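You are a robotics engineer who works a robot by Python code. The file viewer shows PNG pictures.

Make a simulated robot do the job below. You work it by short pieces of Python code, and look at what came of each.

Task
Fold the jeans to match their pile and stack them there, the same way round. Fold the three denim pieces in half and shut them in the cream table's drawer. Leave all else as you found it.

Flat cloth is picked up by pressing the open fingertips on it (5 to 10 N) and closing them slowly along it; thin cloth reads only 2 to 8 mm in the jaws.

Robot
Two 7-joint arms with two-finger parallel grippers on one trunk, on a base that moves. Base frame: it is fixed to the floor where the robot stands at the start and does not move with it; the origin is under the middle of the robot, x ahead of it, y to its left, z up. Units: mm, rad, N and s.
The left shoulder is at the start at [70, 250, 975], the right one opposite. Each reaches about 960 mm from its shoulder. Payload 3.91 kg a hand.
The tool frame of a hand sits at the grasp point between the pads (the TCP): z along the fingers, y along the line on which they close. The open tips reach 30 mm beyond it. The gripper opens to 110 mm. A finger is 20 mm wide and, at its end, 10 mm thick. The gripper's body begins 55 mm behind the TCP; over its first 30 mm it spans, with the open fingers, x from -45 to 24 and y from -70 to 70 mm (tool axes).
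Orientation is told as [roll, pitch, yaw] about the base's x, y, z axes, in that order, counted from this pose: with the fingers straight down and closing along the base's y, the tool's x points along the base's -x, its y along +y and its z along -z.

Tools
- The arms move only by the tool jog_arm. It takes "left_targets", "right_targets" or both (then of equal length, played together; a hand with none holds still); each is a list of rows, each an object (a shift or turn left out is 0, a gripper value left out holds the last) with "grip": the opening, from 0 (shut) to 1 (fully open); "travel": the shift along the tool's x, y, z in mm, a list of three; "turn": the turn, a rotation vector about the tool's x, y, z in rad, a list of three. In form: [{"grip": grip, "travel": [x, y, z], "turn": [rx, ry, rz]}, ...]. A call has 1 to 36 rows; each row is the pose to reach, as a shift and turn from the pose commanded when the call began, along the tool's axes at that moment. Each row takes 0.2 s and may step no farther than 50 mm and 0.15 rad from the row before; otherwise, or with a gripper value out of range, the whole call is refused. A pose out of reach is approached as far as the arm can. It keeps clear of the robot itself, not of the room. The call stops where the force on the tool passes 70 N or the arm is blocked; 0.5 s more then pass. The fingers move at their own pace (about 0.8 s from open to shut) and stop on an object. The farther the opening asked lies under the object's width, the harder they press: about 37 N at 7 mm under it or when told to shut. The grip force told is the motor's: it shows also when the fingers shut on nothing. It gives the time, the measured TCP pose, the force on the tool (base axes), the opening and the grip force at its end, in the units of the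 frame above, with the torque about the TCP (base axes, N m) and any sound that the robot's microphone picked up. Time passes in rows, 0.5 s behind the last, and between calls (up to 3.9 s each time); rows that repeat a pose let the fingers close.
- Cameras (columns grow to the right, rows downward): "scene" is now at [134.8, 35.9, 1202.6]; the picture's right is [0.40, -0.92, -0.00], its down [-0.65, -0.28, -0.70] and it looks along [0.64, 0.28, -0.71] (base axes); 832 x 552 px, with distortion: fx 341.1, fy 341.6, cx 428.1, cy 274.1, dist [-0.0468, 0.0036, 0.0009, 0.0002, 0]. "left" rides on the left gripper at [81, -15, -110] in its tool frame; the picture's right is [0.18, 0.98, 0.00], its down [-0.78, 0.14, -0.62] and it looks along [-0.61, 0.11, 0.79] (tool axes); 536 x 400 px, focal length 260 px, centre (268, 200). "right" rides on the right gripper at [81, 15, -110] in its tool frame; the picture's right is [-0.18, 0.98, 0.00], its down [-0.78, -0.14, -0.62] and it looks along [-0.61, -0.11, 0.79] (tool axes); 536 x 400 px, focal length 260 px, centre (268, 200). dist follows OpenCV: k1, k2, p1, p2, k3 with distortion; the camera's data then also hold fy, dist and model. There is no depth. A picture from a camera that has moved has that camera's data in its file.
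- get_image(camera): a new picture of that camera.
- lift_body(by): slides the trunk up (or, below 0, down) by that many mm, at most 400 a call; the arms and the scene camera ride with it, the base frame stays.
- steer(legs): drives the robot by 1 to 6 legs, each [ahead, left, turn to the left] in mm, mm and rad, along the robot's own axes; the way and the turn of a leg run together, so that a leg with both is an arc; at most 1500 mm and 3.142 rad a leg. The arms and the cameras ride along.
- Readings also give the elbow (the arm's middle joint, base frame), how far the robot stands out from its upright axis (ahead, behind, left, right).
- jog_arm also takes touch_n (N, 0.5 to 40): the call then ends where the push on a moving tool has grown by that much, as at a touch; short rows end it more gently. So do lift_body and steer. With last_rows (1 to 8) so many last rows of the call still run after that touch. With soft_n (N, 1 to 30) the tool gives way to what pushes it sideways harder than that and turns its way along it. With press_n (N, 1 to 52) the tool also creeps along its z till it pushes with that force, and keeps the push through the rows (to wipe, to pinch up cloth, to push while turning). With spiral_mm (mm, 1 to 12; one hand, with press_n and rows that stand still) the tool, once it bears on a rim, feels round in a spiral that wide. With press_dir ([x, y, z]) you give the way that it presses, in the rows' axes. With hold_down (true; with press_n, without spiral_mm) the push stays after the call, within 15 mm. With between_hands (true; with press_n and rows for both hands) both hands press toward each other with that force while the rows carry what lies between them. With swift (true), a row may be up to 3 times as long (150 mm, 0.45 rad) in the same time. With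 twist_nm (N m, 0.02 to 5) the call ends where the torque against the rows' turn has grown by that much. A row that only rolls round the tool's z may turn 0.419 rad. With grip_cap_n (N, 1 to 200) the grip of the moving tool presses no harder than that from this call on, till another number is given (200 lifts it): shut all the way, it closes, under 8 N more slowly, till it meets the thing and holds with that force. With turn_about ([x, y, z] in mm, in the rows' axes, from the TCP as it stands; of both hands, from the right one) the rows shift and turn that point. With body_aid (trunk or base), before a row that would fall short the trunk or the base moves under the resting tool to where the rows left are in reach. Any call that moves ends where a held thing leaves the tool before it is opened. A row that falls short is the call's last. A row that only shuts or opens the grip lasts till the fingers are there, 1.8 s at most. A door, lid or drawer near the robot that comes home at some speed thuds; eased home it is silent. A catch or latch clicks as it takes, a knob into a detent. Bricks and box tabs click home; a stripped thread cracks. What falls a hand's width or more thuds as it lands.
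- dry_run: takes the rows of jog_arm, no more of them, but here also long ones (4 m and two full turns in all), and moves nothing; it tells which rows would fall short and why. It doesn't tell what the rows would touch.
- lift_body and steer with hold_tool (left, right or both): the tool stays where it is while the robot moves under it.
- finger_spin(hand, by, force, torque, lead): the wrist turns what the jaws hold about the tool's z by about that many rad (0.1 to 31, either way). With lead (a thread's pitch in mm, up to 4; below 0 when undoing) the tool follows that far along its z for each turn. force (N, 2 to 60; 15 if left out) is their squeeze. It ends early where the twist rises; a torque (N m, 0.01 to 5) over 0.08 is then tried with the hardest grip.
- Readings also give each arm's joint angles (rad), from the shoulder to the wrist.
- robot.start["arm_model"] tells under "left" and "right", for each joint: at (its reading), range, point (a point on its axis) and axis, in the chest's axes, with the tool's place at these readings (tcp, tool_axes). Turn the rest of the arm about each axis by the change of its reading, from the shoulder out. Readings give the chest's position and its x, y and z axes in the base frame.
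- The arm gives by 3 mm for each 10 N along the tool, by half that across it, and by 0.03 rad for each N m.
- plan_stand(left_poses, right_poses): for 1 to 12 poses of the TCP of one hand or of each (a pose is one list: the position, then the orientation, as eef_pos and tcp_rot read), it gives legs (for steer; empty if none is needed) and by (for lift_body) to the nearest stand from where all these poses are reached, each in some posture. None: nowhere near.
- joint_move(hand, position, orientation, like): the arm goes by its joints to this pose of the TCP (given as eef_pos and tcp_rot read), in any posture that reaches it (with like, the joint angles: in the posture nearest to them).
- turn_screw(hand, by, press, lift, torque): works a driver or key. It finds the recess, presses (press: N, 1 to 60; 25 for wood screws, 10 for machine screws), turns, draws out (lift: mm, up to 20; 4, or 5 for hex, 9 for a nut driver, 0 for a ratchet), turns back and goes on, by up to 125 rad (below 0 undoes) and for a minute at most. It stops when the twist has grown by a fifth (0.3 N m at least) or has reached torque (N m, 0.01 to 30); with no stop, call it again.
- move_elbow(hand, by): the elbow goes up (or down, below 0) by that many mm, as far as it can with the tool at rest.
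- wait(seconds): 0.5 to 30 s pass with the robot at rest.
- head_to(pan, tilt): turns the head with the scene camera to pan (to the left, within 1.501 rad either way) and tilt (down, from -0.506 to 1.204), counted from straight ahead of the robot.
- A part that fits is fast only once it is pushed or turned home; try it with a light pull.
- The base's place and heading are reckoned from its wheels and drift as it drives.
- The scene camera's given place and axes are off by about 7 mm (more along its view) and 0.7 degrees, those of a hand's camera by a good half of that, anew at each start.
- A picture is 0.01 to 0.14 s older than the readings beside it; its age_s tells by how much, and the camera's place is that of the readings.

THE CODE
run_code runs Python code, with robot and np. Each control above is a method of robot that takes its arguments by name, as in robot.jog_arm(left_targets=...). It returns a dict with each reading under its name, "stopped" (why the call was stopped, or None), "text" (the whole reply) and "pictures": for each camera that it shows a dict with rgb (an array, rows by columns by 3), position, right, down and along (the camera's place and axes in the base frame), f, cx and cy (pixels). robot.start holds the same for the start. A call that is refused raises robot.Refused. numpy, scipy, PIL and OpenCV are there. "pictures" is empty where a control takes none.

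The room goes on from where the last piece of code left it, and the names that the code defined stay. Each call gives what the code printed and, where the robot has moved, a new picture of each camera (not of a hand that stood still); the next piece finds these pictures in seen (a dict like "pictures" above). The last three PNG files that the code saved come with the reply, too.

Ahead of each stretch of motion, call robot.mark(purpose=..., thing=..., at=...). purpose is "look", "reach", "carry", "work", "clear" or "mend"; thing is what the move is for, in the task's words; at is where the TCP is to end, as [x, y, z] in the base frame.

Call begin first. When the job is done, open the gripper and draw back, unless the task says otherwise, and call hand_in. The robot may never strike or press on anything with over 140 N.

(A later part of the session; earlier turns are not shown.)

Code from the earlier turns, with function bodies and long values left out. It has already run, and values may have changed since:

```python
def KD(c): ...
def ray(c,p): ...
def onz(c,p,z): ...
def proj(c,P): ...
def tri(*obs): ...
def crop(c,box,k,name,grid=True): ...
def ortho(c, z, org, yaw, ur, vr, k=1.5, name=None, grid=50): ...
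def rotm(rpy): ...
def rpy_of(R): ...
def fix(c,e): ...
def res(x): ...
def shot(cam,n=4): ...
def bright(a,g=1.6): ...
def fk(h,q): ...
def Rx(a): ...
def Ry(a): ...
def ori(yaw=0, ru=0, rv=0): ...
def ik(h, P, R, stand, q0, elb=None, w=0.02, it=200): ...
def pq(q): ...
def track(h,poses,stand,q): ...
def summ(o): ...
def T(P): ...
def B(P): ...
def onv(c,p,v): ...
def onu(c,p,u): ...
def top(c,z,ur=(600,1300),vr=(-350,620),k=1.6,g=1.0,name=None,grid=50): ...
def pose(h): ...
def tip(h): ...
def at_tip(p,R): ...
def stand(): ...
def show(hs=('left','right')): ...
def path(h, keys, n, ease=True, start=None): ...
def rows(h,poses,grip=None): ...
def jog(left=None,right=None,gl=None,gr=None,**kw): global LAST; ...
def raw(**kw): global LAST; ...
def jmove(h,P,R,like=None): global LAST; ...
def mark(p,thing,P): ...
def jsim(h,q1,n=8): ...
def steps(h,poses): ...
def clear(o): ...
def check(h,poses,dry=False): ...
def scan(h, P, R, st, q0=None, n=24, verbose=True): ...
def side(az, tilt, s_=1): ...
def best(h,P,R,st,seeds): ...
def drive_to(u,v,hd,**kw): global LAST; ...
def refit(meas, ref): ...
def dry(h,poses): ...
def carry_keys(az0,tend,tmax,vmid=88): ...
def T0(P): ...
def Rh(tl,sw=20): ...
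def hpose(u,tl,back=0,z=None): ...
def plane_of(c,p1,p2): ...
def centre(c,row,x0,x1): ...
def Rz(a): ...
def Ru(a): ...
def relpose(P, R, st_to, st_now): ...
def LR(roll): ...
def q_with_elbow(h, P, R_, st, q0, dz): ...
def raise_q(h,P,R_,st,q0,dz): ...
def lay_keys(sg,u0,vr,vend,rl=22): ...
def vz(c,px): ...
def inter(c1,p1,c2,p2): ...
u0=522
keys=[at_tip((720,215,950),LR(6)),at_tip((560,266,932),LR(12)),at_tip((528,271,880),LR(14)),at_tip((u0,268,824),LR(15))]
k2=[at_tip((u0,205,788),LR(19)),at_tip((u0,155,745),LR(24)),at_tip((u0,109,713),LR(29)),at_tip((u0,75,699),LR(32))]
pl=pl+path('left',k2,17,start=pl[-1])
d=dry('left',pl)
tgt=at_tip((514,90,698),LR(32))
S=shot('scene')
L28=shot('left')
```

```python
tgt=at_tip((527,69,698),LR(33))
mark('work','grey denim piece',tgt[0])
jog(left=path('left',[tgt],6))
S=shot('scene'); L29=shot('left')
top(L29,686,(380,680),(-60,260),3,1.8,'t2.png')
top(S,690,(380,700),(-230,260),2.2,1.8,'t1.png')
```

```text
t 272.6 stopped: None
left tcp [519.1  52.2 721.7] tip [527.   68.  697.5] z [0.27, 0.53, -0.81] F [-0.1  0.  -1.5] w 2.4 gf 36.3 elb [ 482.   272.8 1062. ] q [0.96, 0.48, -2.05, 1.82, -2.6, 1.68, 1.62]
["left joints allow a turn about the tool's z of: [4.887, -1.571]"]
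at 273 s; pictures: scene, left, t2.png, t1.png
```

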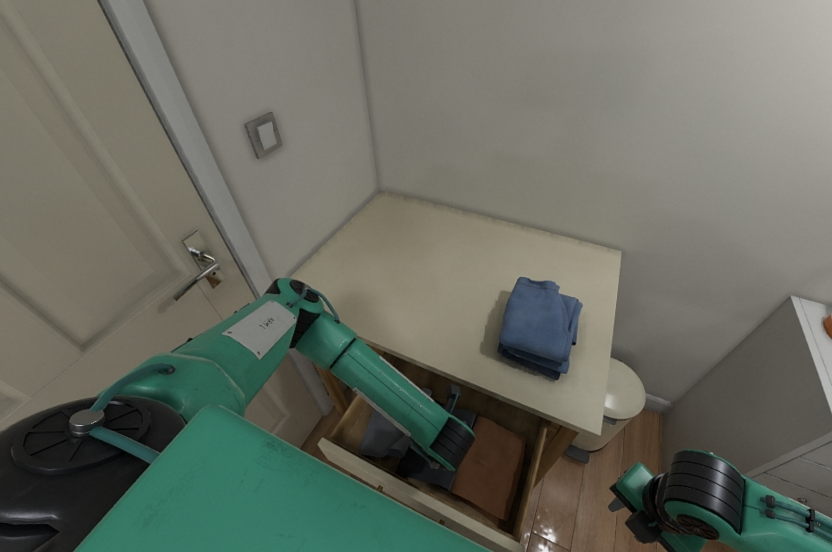

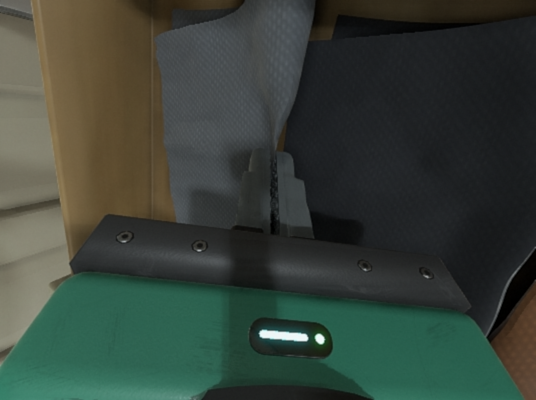

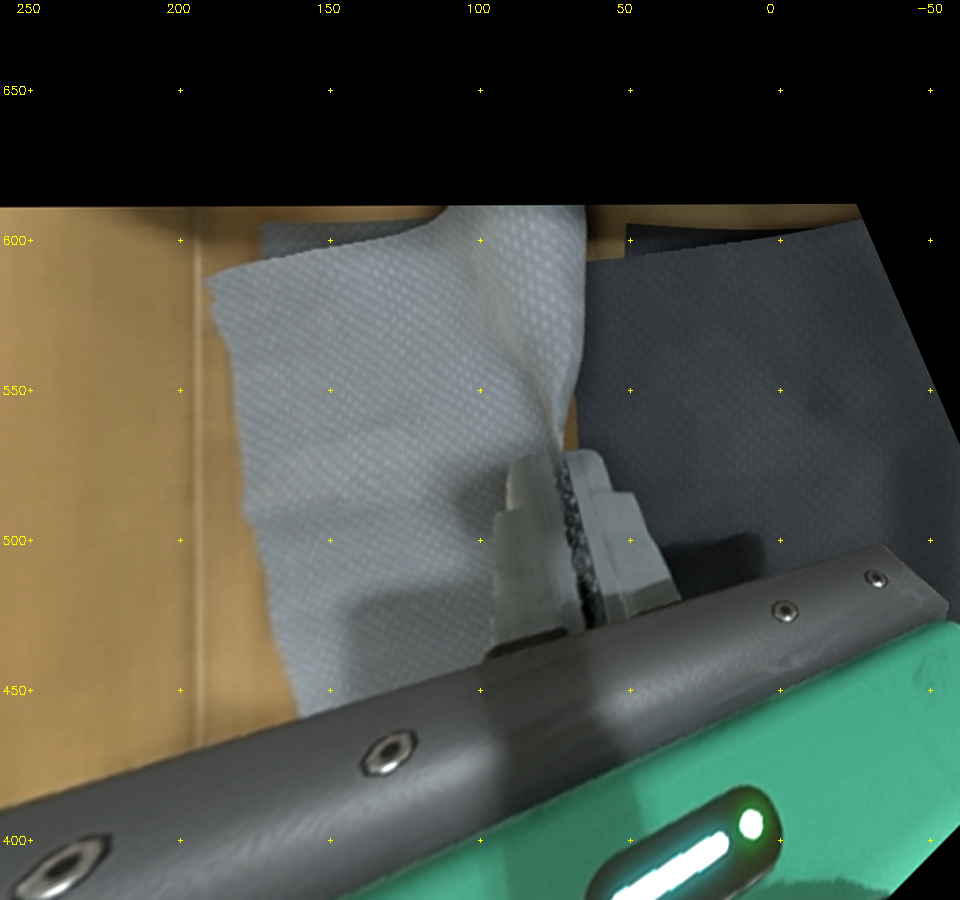

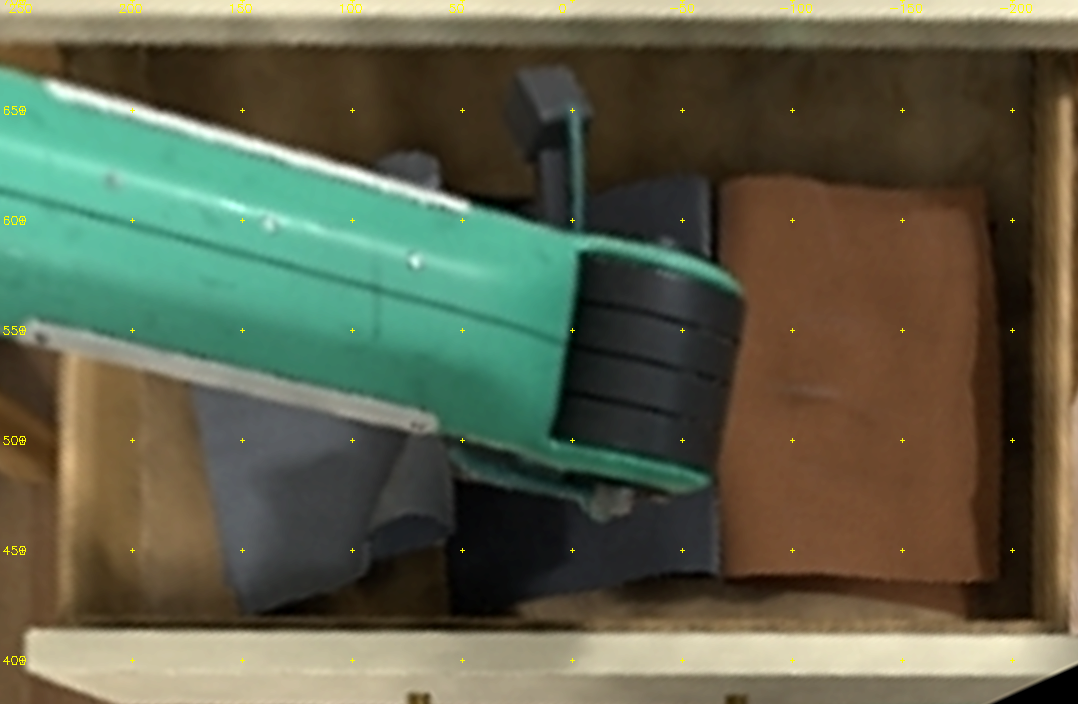

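```python
RQ=Rz(np.radians(-9))@LR(33)
tgt=at_tip((524,69,697),RQ)
pl=path('left',[tgt],5)
print(dry('left',pl))
mark('carry','grey denim piece',tgt[0])
jog(left=pl)
S=shot('scene'); L30=shot('left')
top(L30,686,(380,680),(-60,260),3,1.8,'t2.png')
top(S,690,(380,700),(-230,260),2.2,1.8,'t1.png')
```

```text
every row is in reach
t 273.9 stopped: None
left tcp [514.   55.  721.6] tip [524.1  69.4 697.3] z [0.34, 0.48, -0.81] F [-0.2  0.1  0.2] w 2.4 gf 36.2 elb [ 483.8  278.5 1069. ] q [0.99, 0.49, -2.11, 1.86, -2.68, 1.64, 1.56]
["left joints allow a turn about the tool's z of: [4.887, -1.571]"]
at 274 s; pictures: scene, left, t2.png, t1.png
```

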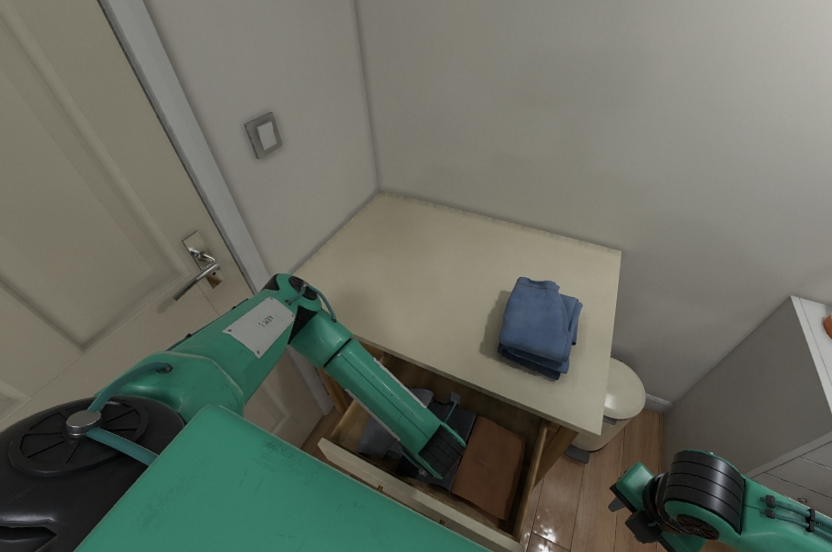

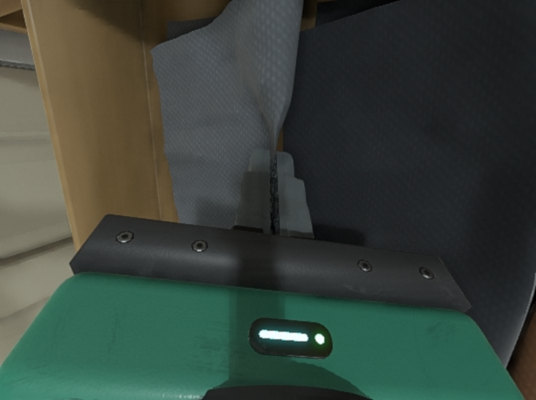

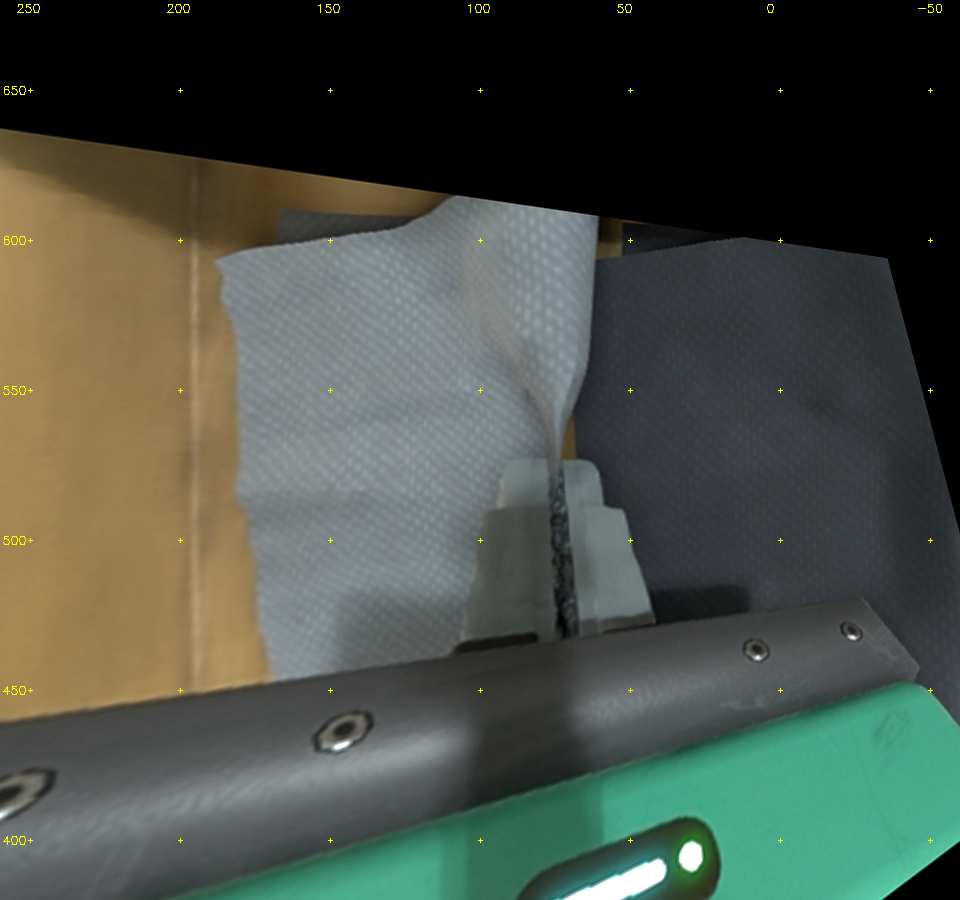

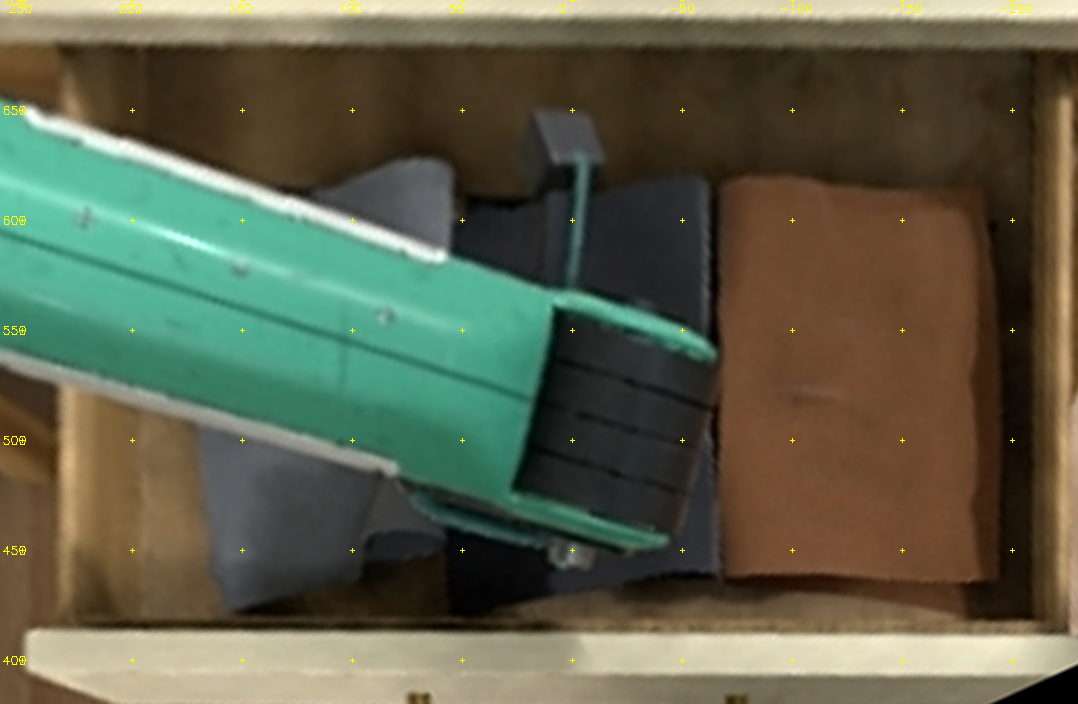

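```python
P,R_=pose('left')
RS=ori(180,0,-20)
keys=[at_tip((524,48,708),Rz(np.radians(-6))@LR(29)),at_tip((535,50,745),Ru(20)@ori(180,0,-17)),at_tip((565,85,785),Ru(10)@RS)]
p1=[(P,R_)]+path('left',keys,9)
check('left',p1,dry=True)
mark('clear','grey denim piece',keys[-1][0])
jog(left=p1,gl=22)
S=shot('scene'); L31=shot('left')
top(L31,686,(380,680),(-130,260),3,1.8,'t2.png')
top(S,690,(380,700),(-230,260),2.2,1.8,'t1.png')
```

```text
left (17.3, 0.072) elb v 276..383 z 1072..1147 u 440..486 err 0.2 marg 0.19 q0 [0.99, 0.5, -2.11, 1.87, -2.67, 1.64, 1.55] q1 [1.12, 0.82, -1.94, 2.12, -2.62, 1.34, 1.55] handle 143 wall 154 table 152 | every row is in reach
t 276.7 stopped: None
left tcp [554.8  81.  812.5] tip [565.1  85.9 784.7] z [0.34, 0.16, -0.93] F [-0.  -0.1 -0.1] w 21.6 gf 0.2 elb [ 437.8  384.5 1142. ] q [1.11, 0.82, -1.94, 2.12, -2.64, 1.34, 1.56]
["left joints allow a turn about the tool's z of: [4.887, -1.92]"]
at 277 s; pictures: scene, left, t2.png, t1.png
```

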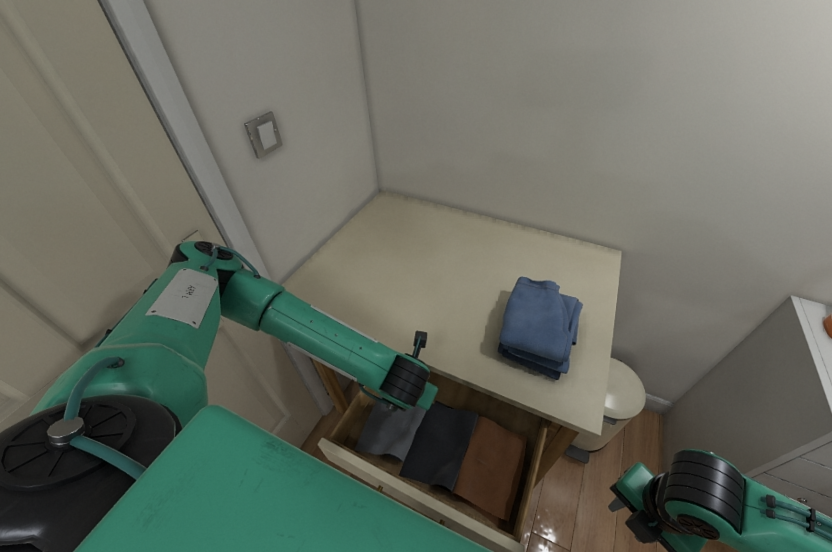

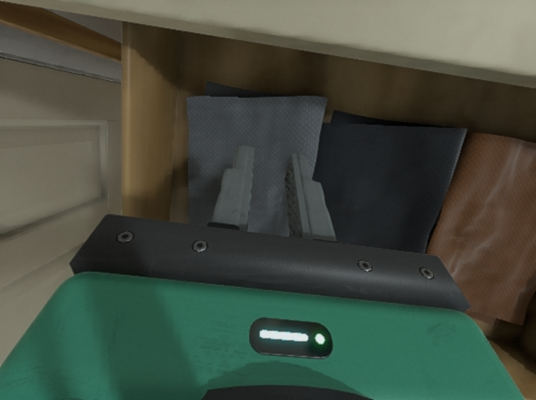

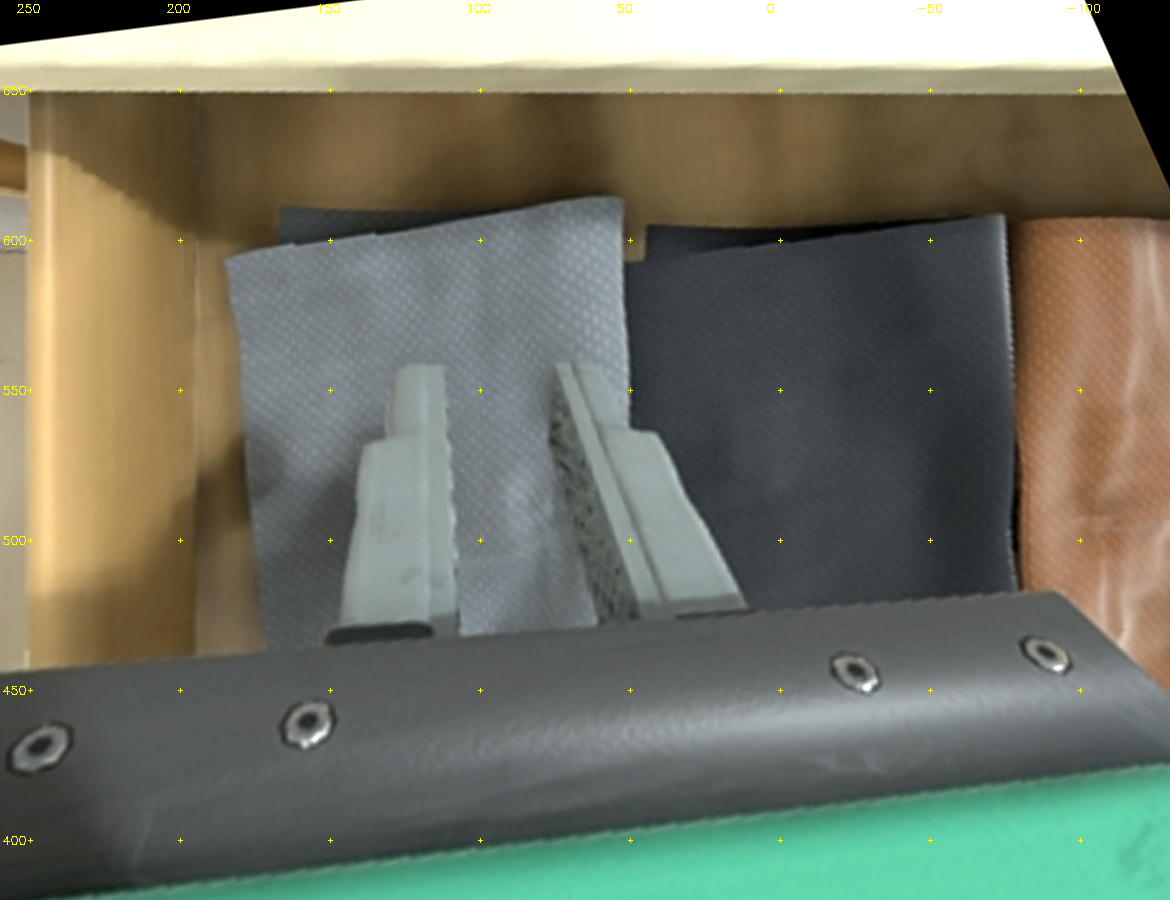

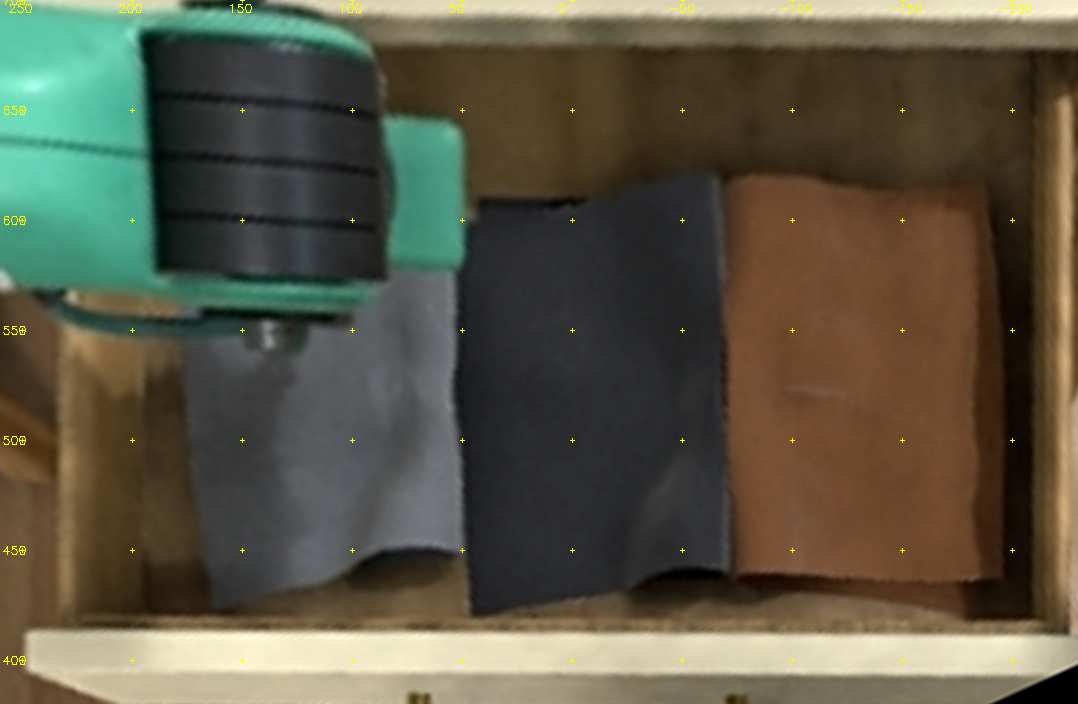

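```python
R_s=Ru(8)@RS
keys=[at_tip((580,112,735),R_s),at_tip((583,112,700),R_s)]
p1=path('left',keys,6)
p2=path('left',[at_tip((586,58,699),R_s)],8,start=p1[-1])
p3=path('left',[at_tip((580,50,725),R_s),at_tip((565,70,780),R_s)],5,start=p2[-1])
check('left',p1+p2+p3,dry=True)
mark('work','grey denim piece',p2[-1][0])
jog(left=p1+p2,gl=[12,4]+[3]*12)
L32=shot('left')
top(L32,686,(380,680),(-130,260),3,1.8,'t2.png')
```

```text
left (21.0, 0.011) elb v 343..393 z 1098..1146 u 425..456 err 0.2 marg 0.16 q0 [1.11, 0.84, -1.94, 2.09, -2.63, 1.3, 1.54] q1 [1.1, 0.8, -1.92, 2.11, -2.62, 1.32, 1.57] handle 130 wall 144 table 116 | every row is in reach
t 280.0 stopped: None
left tcp [575.4  53.3 727.3] tip [585.5  57.3 699.3] z [0.34, 0.13, -0.93] F [-0.4  0.2  0. ] w 3.6 gf 0.0 elb [ 453.6  341.6 1095. ] q [1.0, 0.68, -1.95, 1.87, -2.69, 1.19, 1.59]
["left joints allow a turn about the tool's z of: [5.061, -1.745]"]
at 280 s; pictures: scene, left, t2.png
```

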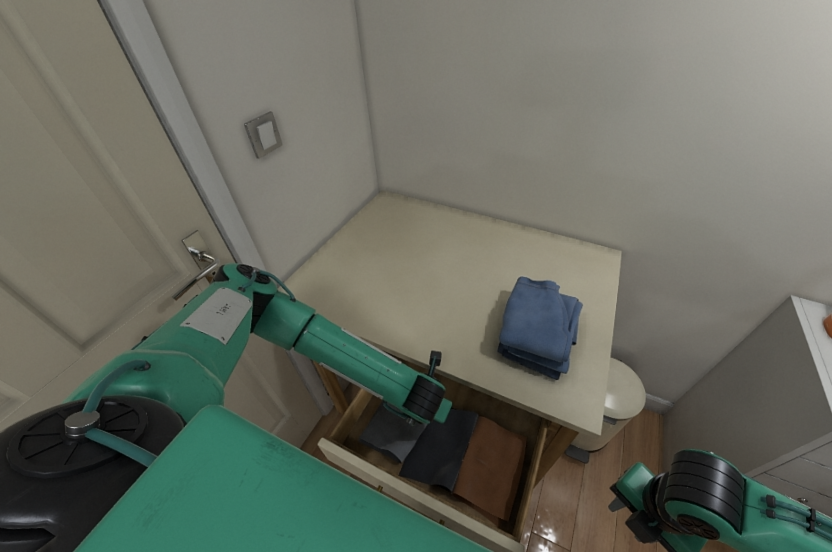

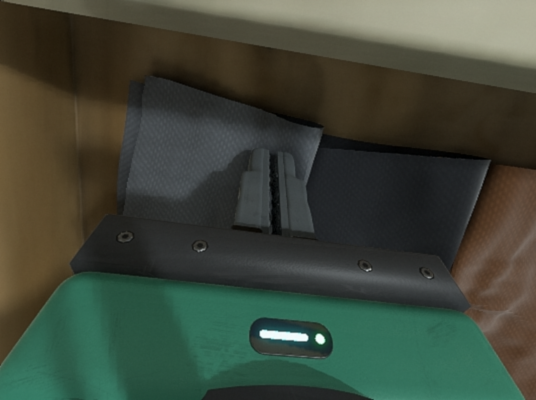

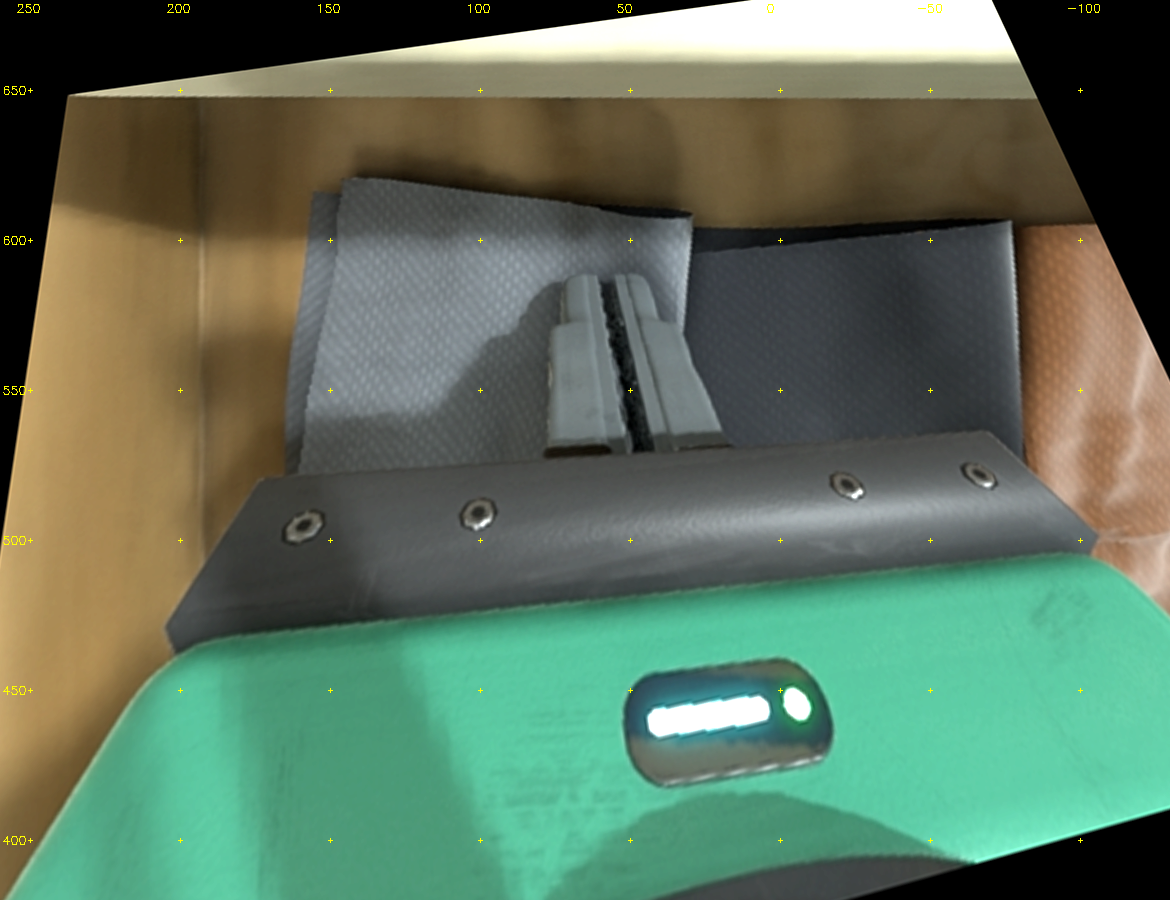

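```python
keys=[at_tip((584,62,712),R_s),at_tip((582,40,742),R_s),at_tip((580,-14,742),R_s)]
p1=path('left',keys,8)
print(dry('left',p1))
mark('reach','black denim piece',keys[-1][0])
jog(left=p1)
S=shot('scene'); L33=shot('left')
top(L33,686,(380,680),(-220,220),2.6,2.0,'t2.png')
top(S,690,(380,700),(-230,260),2.2,1.8,'t1.png')
```

```text
every row is in reach
t 281.9 stopped: None
left tcp [569.6 -18.5 769.9] tip [580.  -14.6 742. ] z [0.35, 0.13, -0.93] F [-0.2  0.1  0.1] w 3.6 gf 0.1 elb [ 481.   300.2 1087. ] q [1.02, 0.56, -1.9, 1.93, -2.64, 1.37, 1.64]
["left joints allow a turn about the tool's z of: [5.061, -1.745]"]
at 282 s; pictures: scene, left, t2.png, t1.png
```

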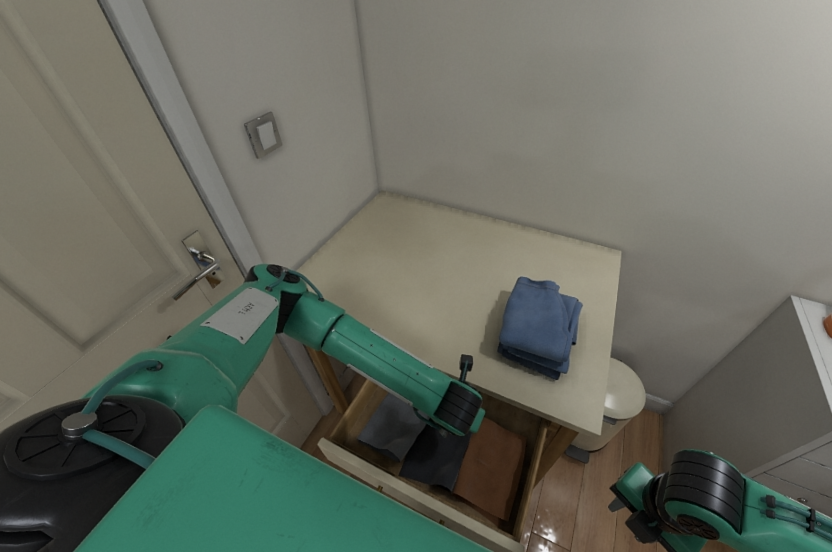

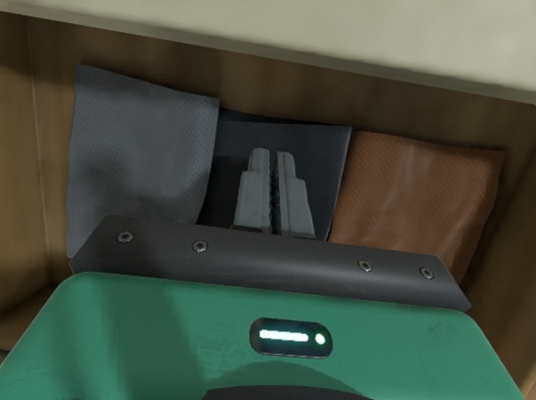

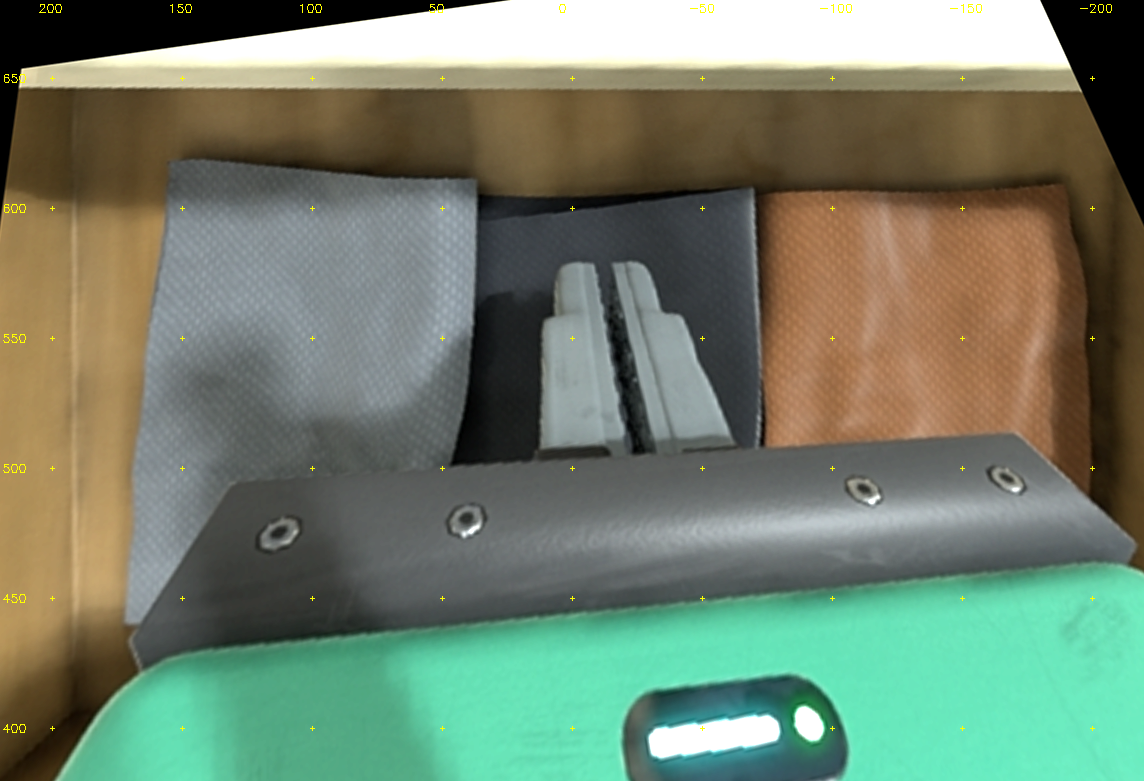

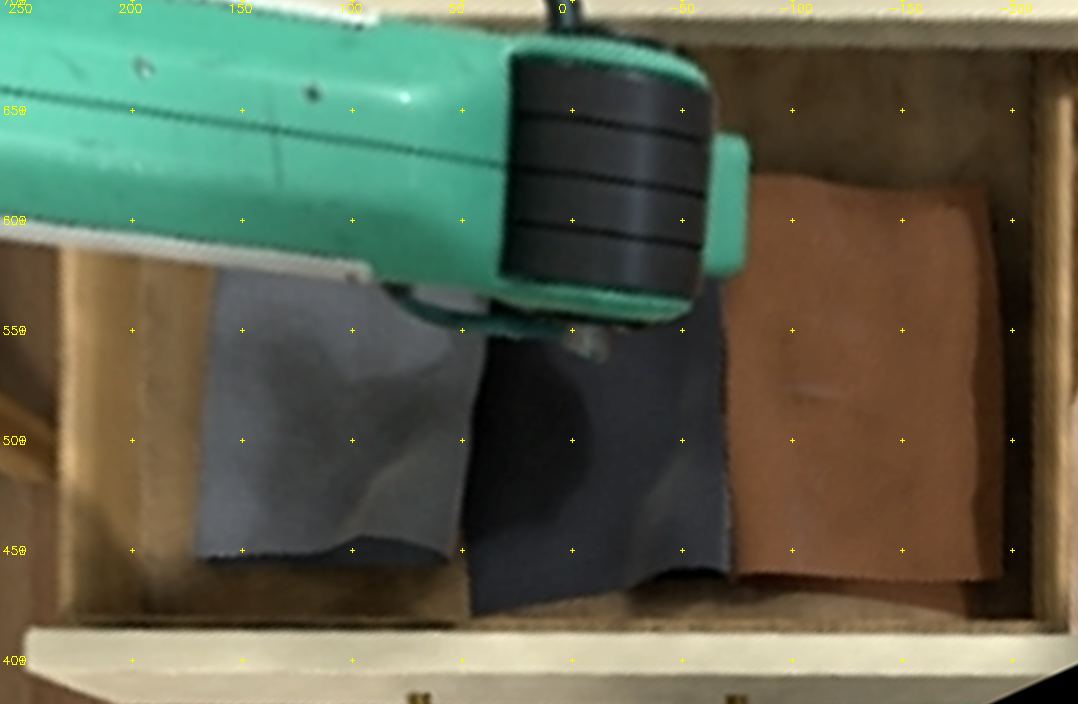

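```python
p1=path('left',[at_tip((583,-12,700),R_s)],3)
p2=path('left',[at_tip((586,-59,699),R_s)],7,start=p1[-1])
print(dry('left',p1+p2))
mark('work','black denim piece',p2[-1][0])
jog(left=p1+p2)
S=shot('scene'); L34=shot('left')
top(L34,686,(380,680),(-220,220),2.6,2.2,'t2.png')
top(S,690,(380,700),(-230,260),2.2,1.8,'t1.png')
```

```text
every row is in reach
t 284.3 stopped: None
left tcp [575.7 -62.4 727. ] tip [585.9 -58.6 699. ] z [0.34, 0.13, -0.93] F [-0.1  0.7 -0.1] w 3.6 gf 0.1 elb [ 491.7  250.7 1058. ] q [0.96, 0.42, -1.9, 1.76, -2.64, 1.33, 1.65]
["left joints allow a turn about the tool's z of: [5.061, -1.571]"]
at 284 s; pictures: scene, left, t2.png, t1.png
```

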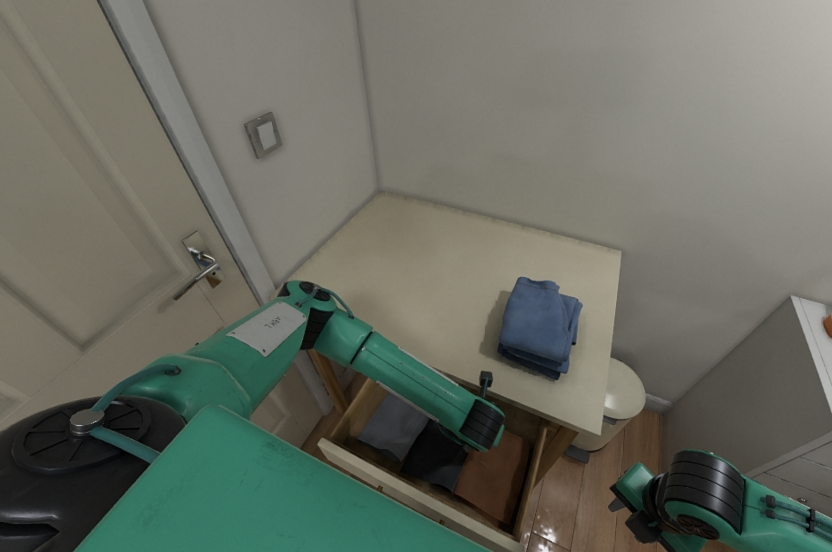

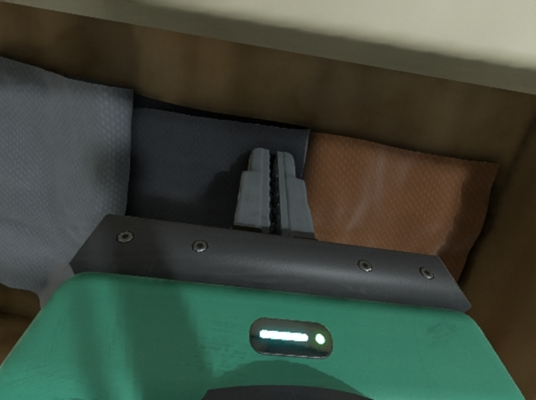

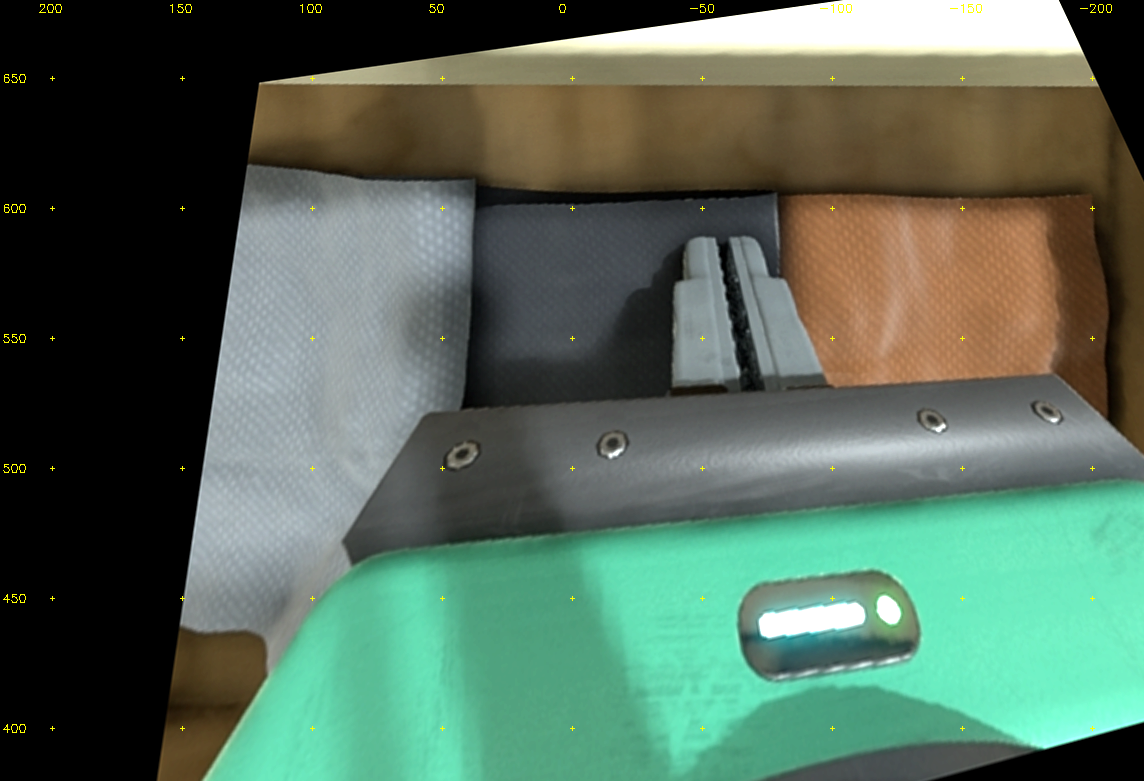

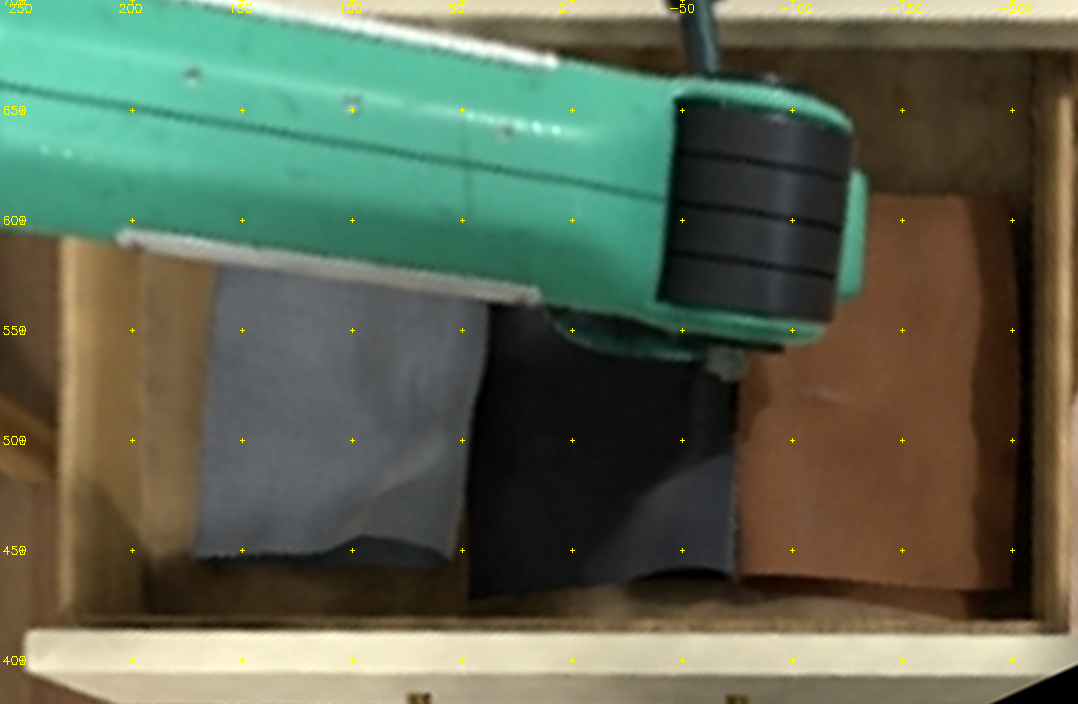

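```python
keys=[at_tip((585,-60,715),R_s),at_tip((560,-75,760),Ru(3)@RS)]
p1=path('left',keys,5)
mark('clear','black denim piece',keys[-1][0])
jog(left=p1)
S=shot('scene'); L35=shot('left')
top(L35,686,(380,680),(-220,220),2.6,2.2,'t2.png')
top(S,690,(380,700),(-230,260),2.4,2.2,'t1.png')
```

```text
t 285.9 stopped: None
left tcp [549.5 -75.9 787.9] tip [559.7 -74.4 759.8] z [0.34, 0.05, -0.94] F [0.1 0.3 0.1] w 3.6 gf 0.1 elb [ 494.7  269.7 1075.2] q [1.01, 0.47, -1.87, 1.97, -2.63, 1.4, 1.71]
["left joints allow a turn about the tool's z of: [5.236, -1.571]"]
at 286 s; pictures: scene, left, t2.png, t1.png
```

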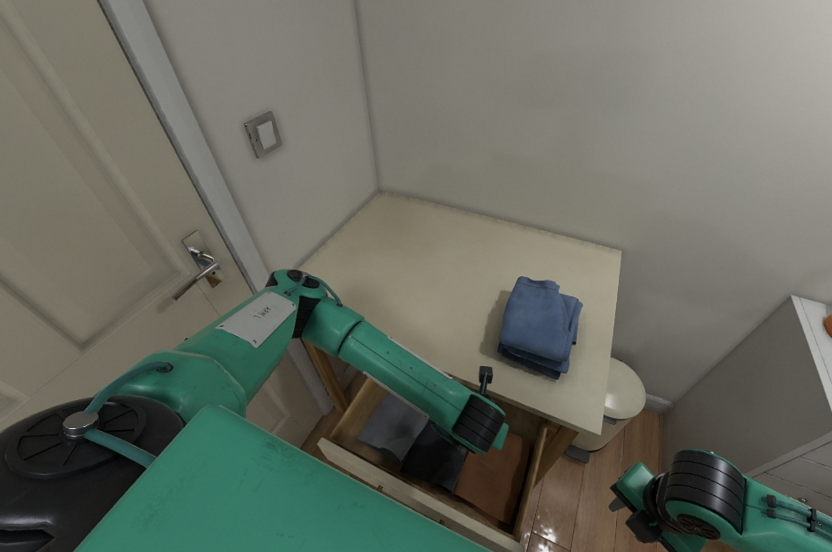

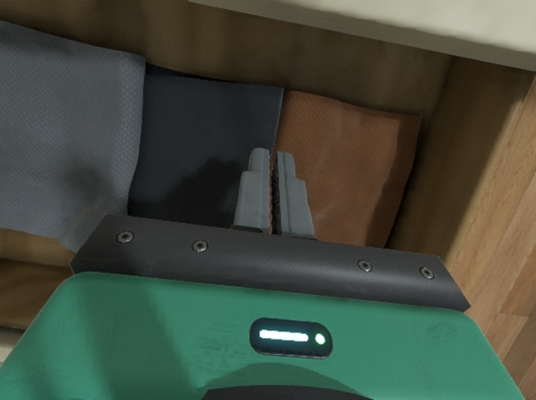

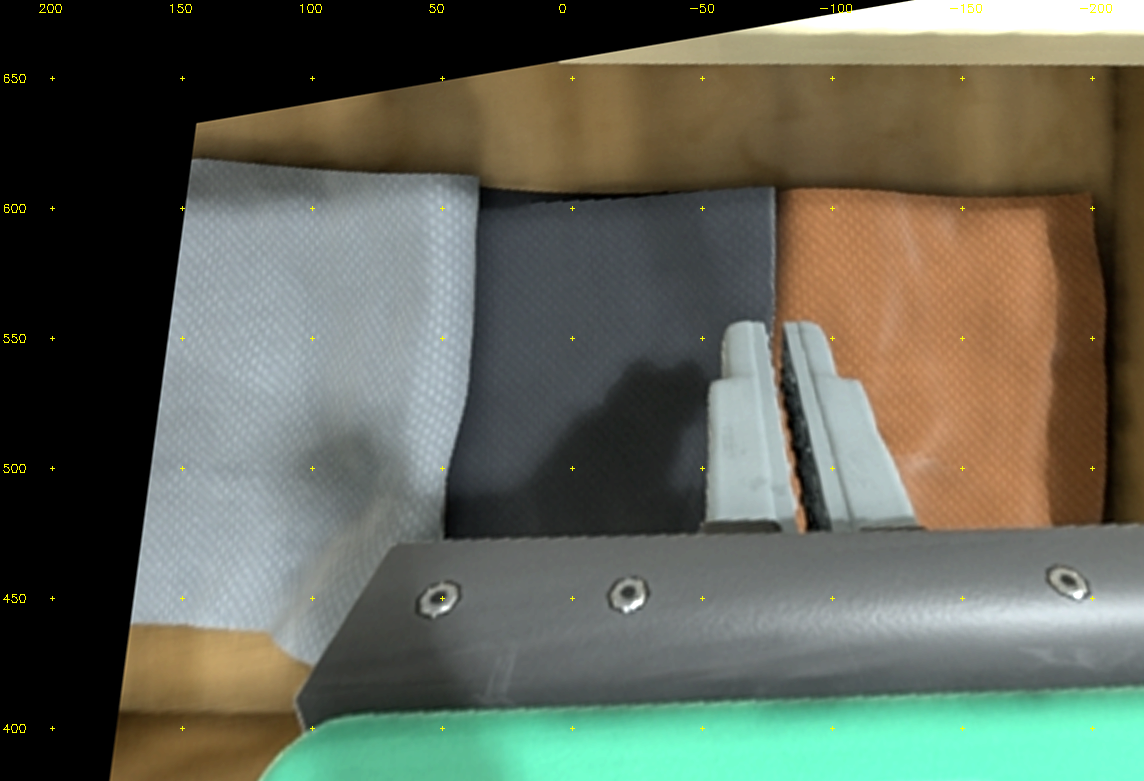

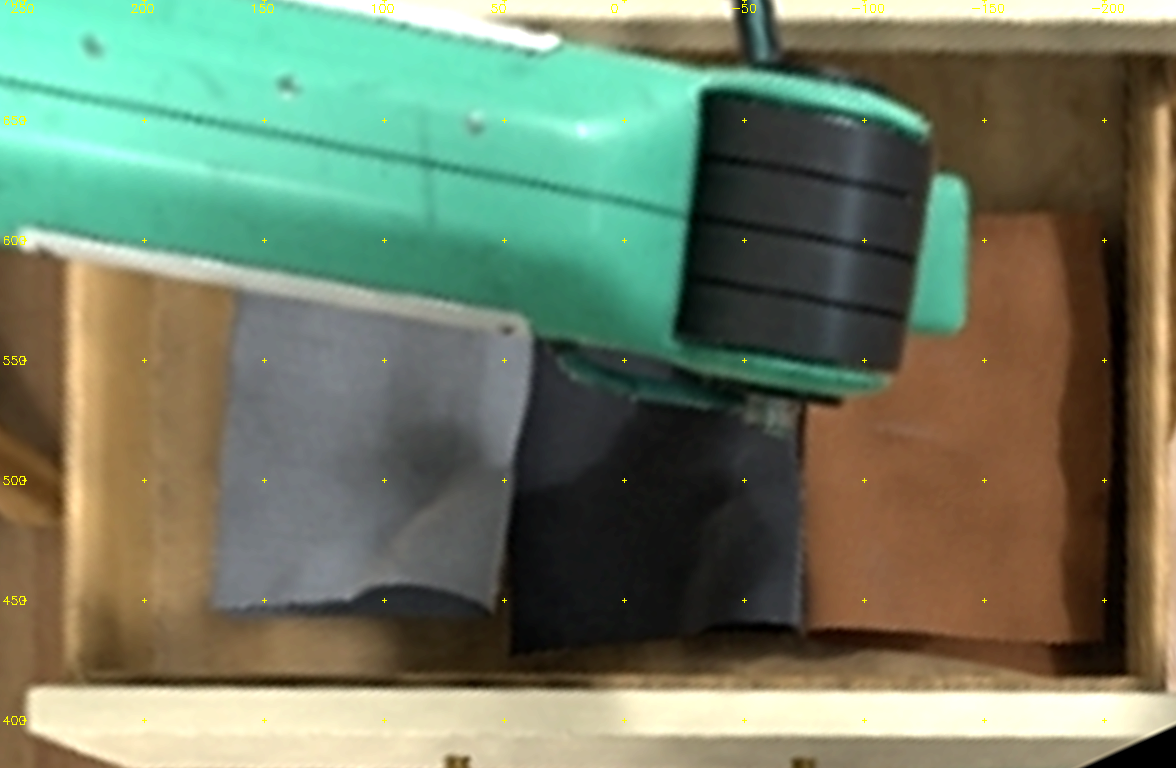

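```python
S=shot('scene',12)
im=np.array(S['rgb'],float)
g=255*(np.clip(im/255*2.2,0,1))**0.6
crop(g.astype(np.uint8),(440,470,530,540),12,'s.png')
Rr=shot('right',8)
g=255*(np.clip(np.array(Rr['rgb'],float)/255*1.8,0,1))**0.7
crop(g.astype(np.uint8),(0,100,220,270),5,'r.png')
```

```text
at 286 s; pictures: s.png, r.png
```

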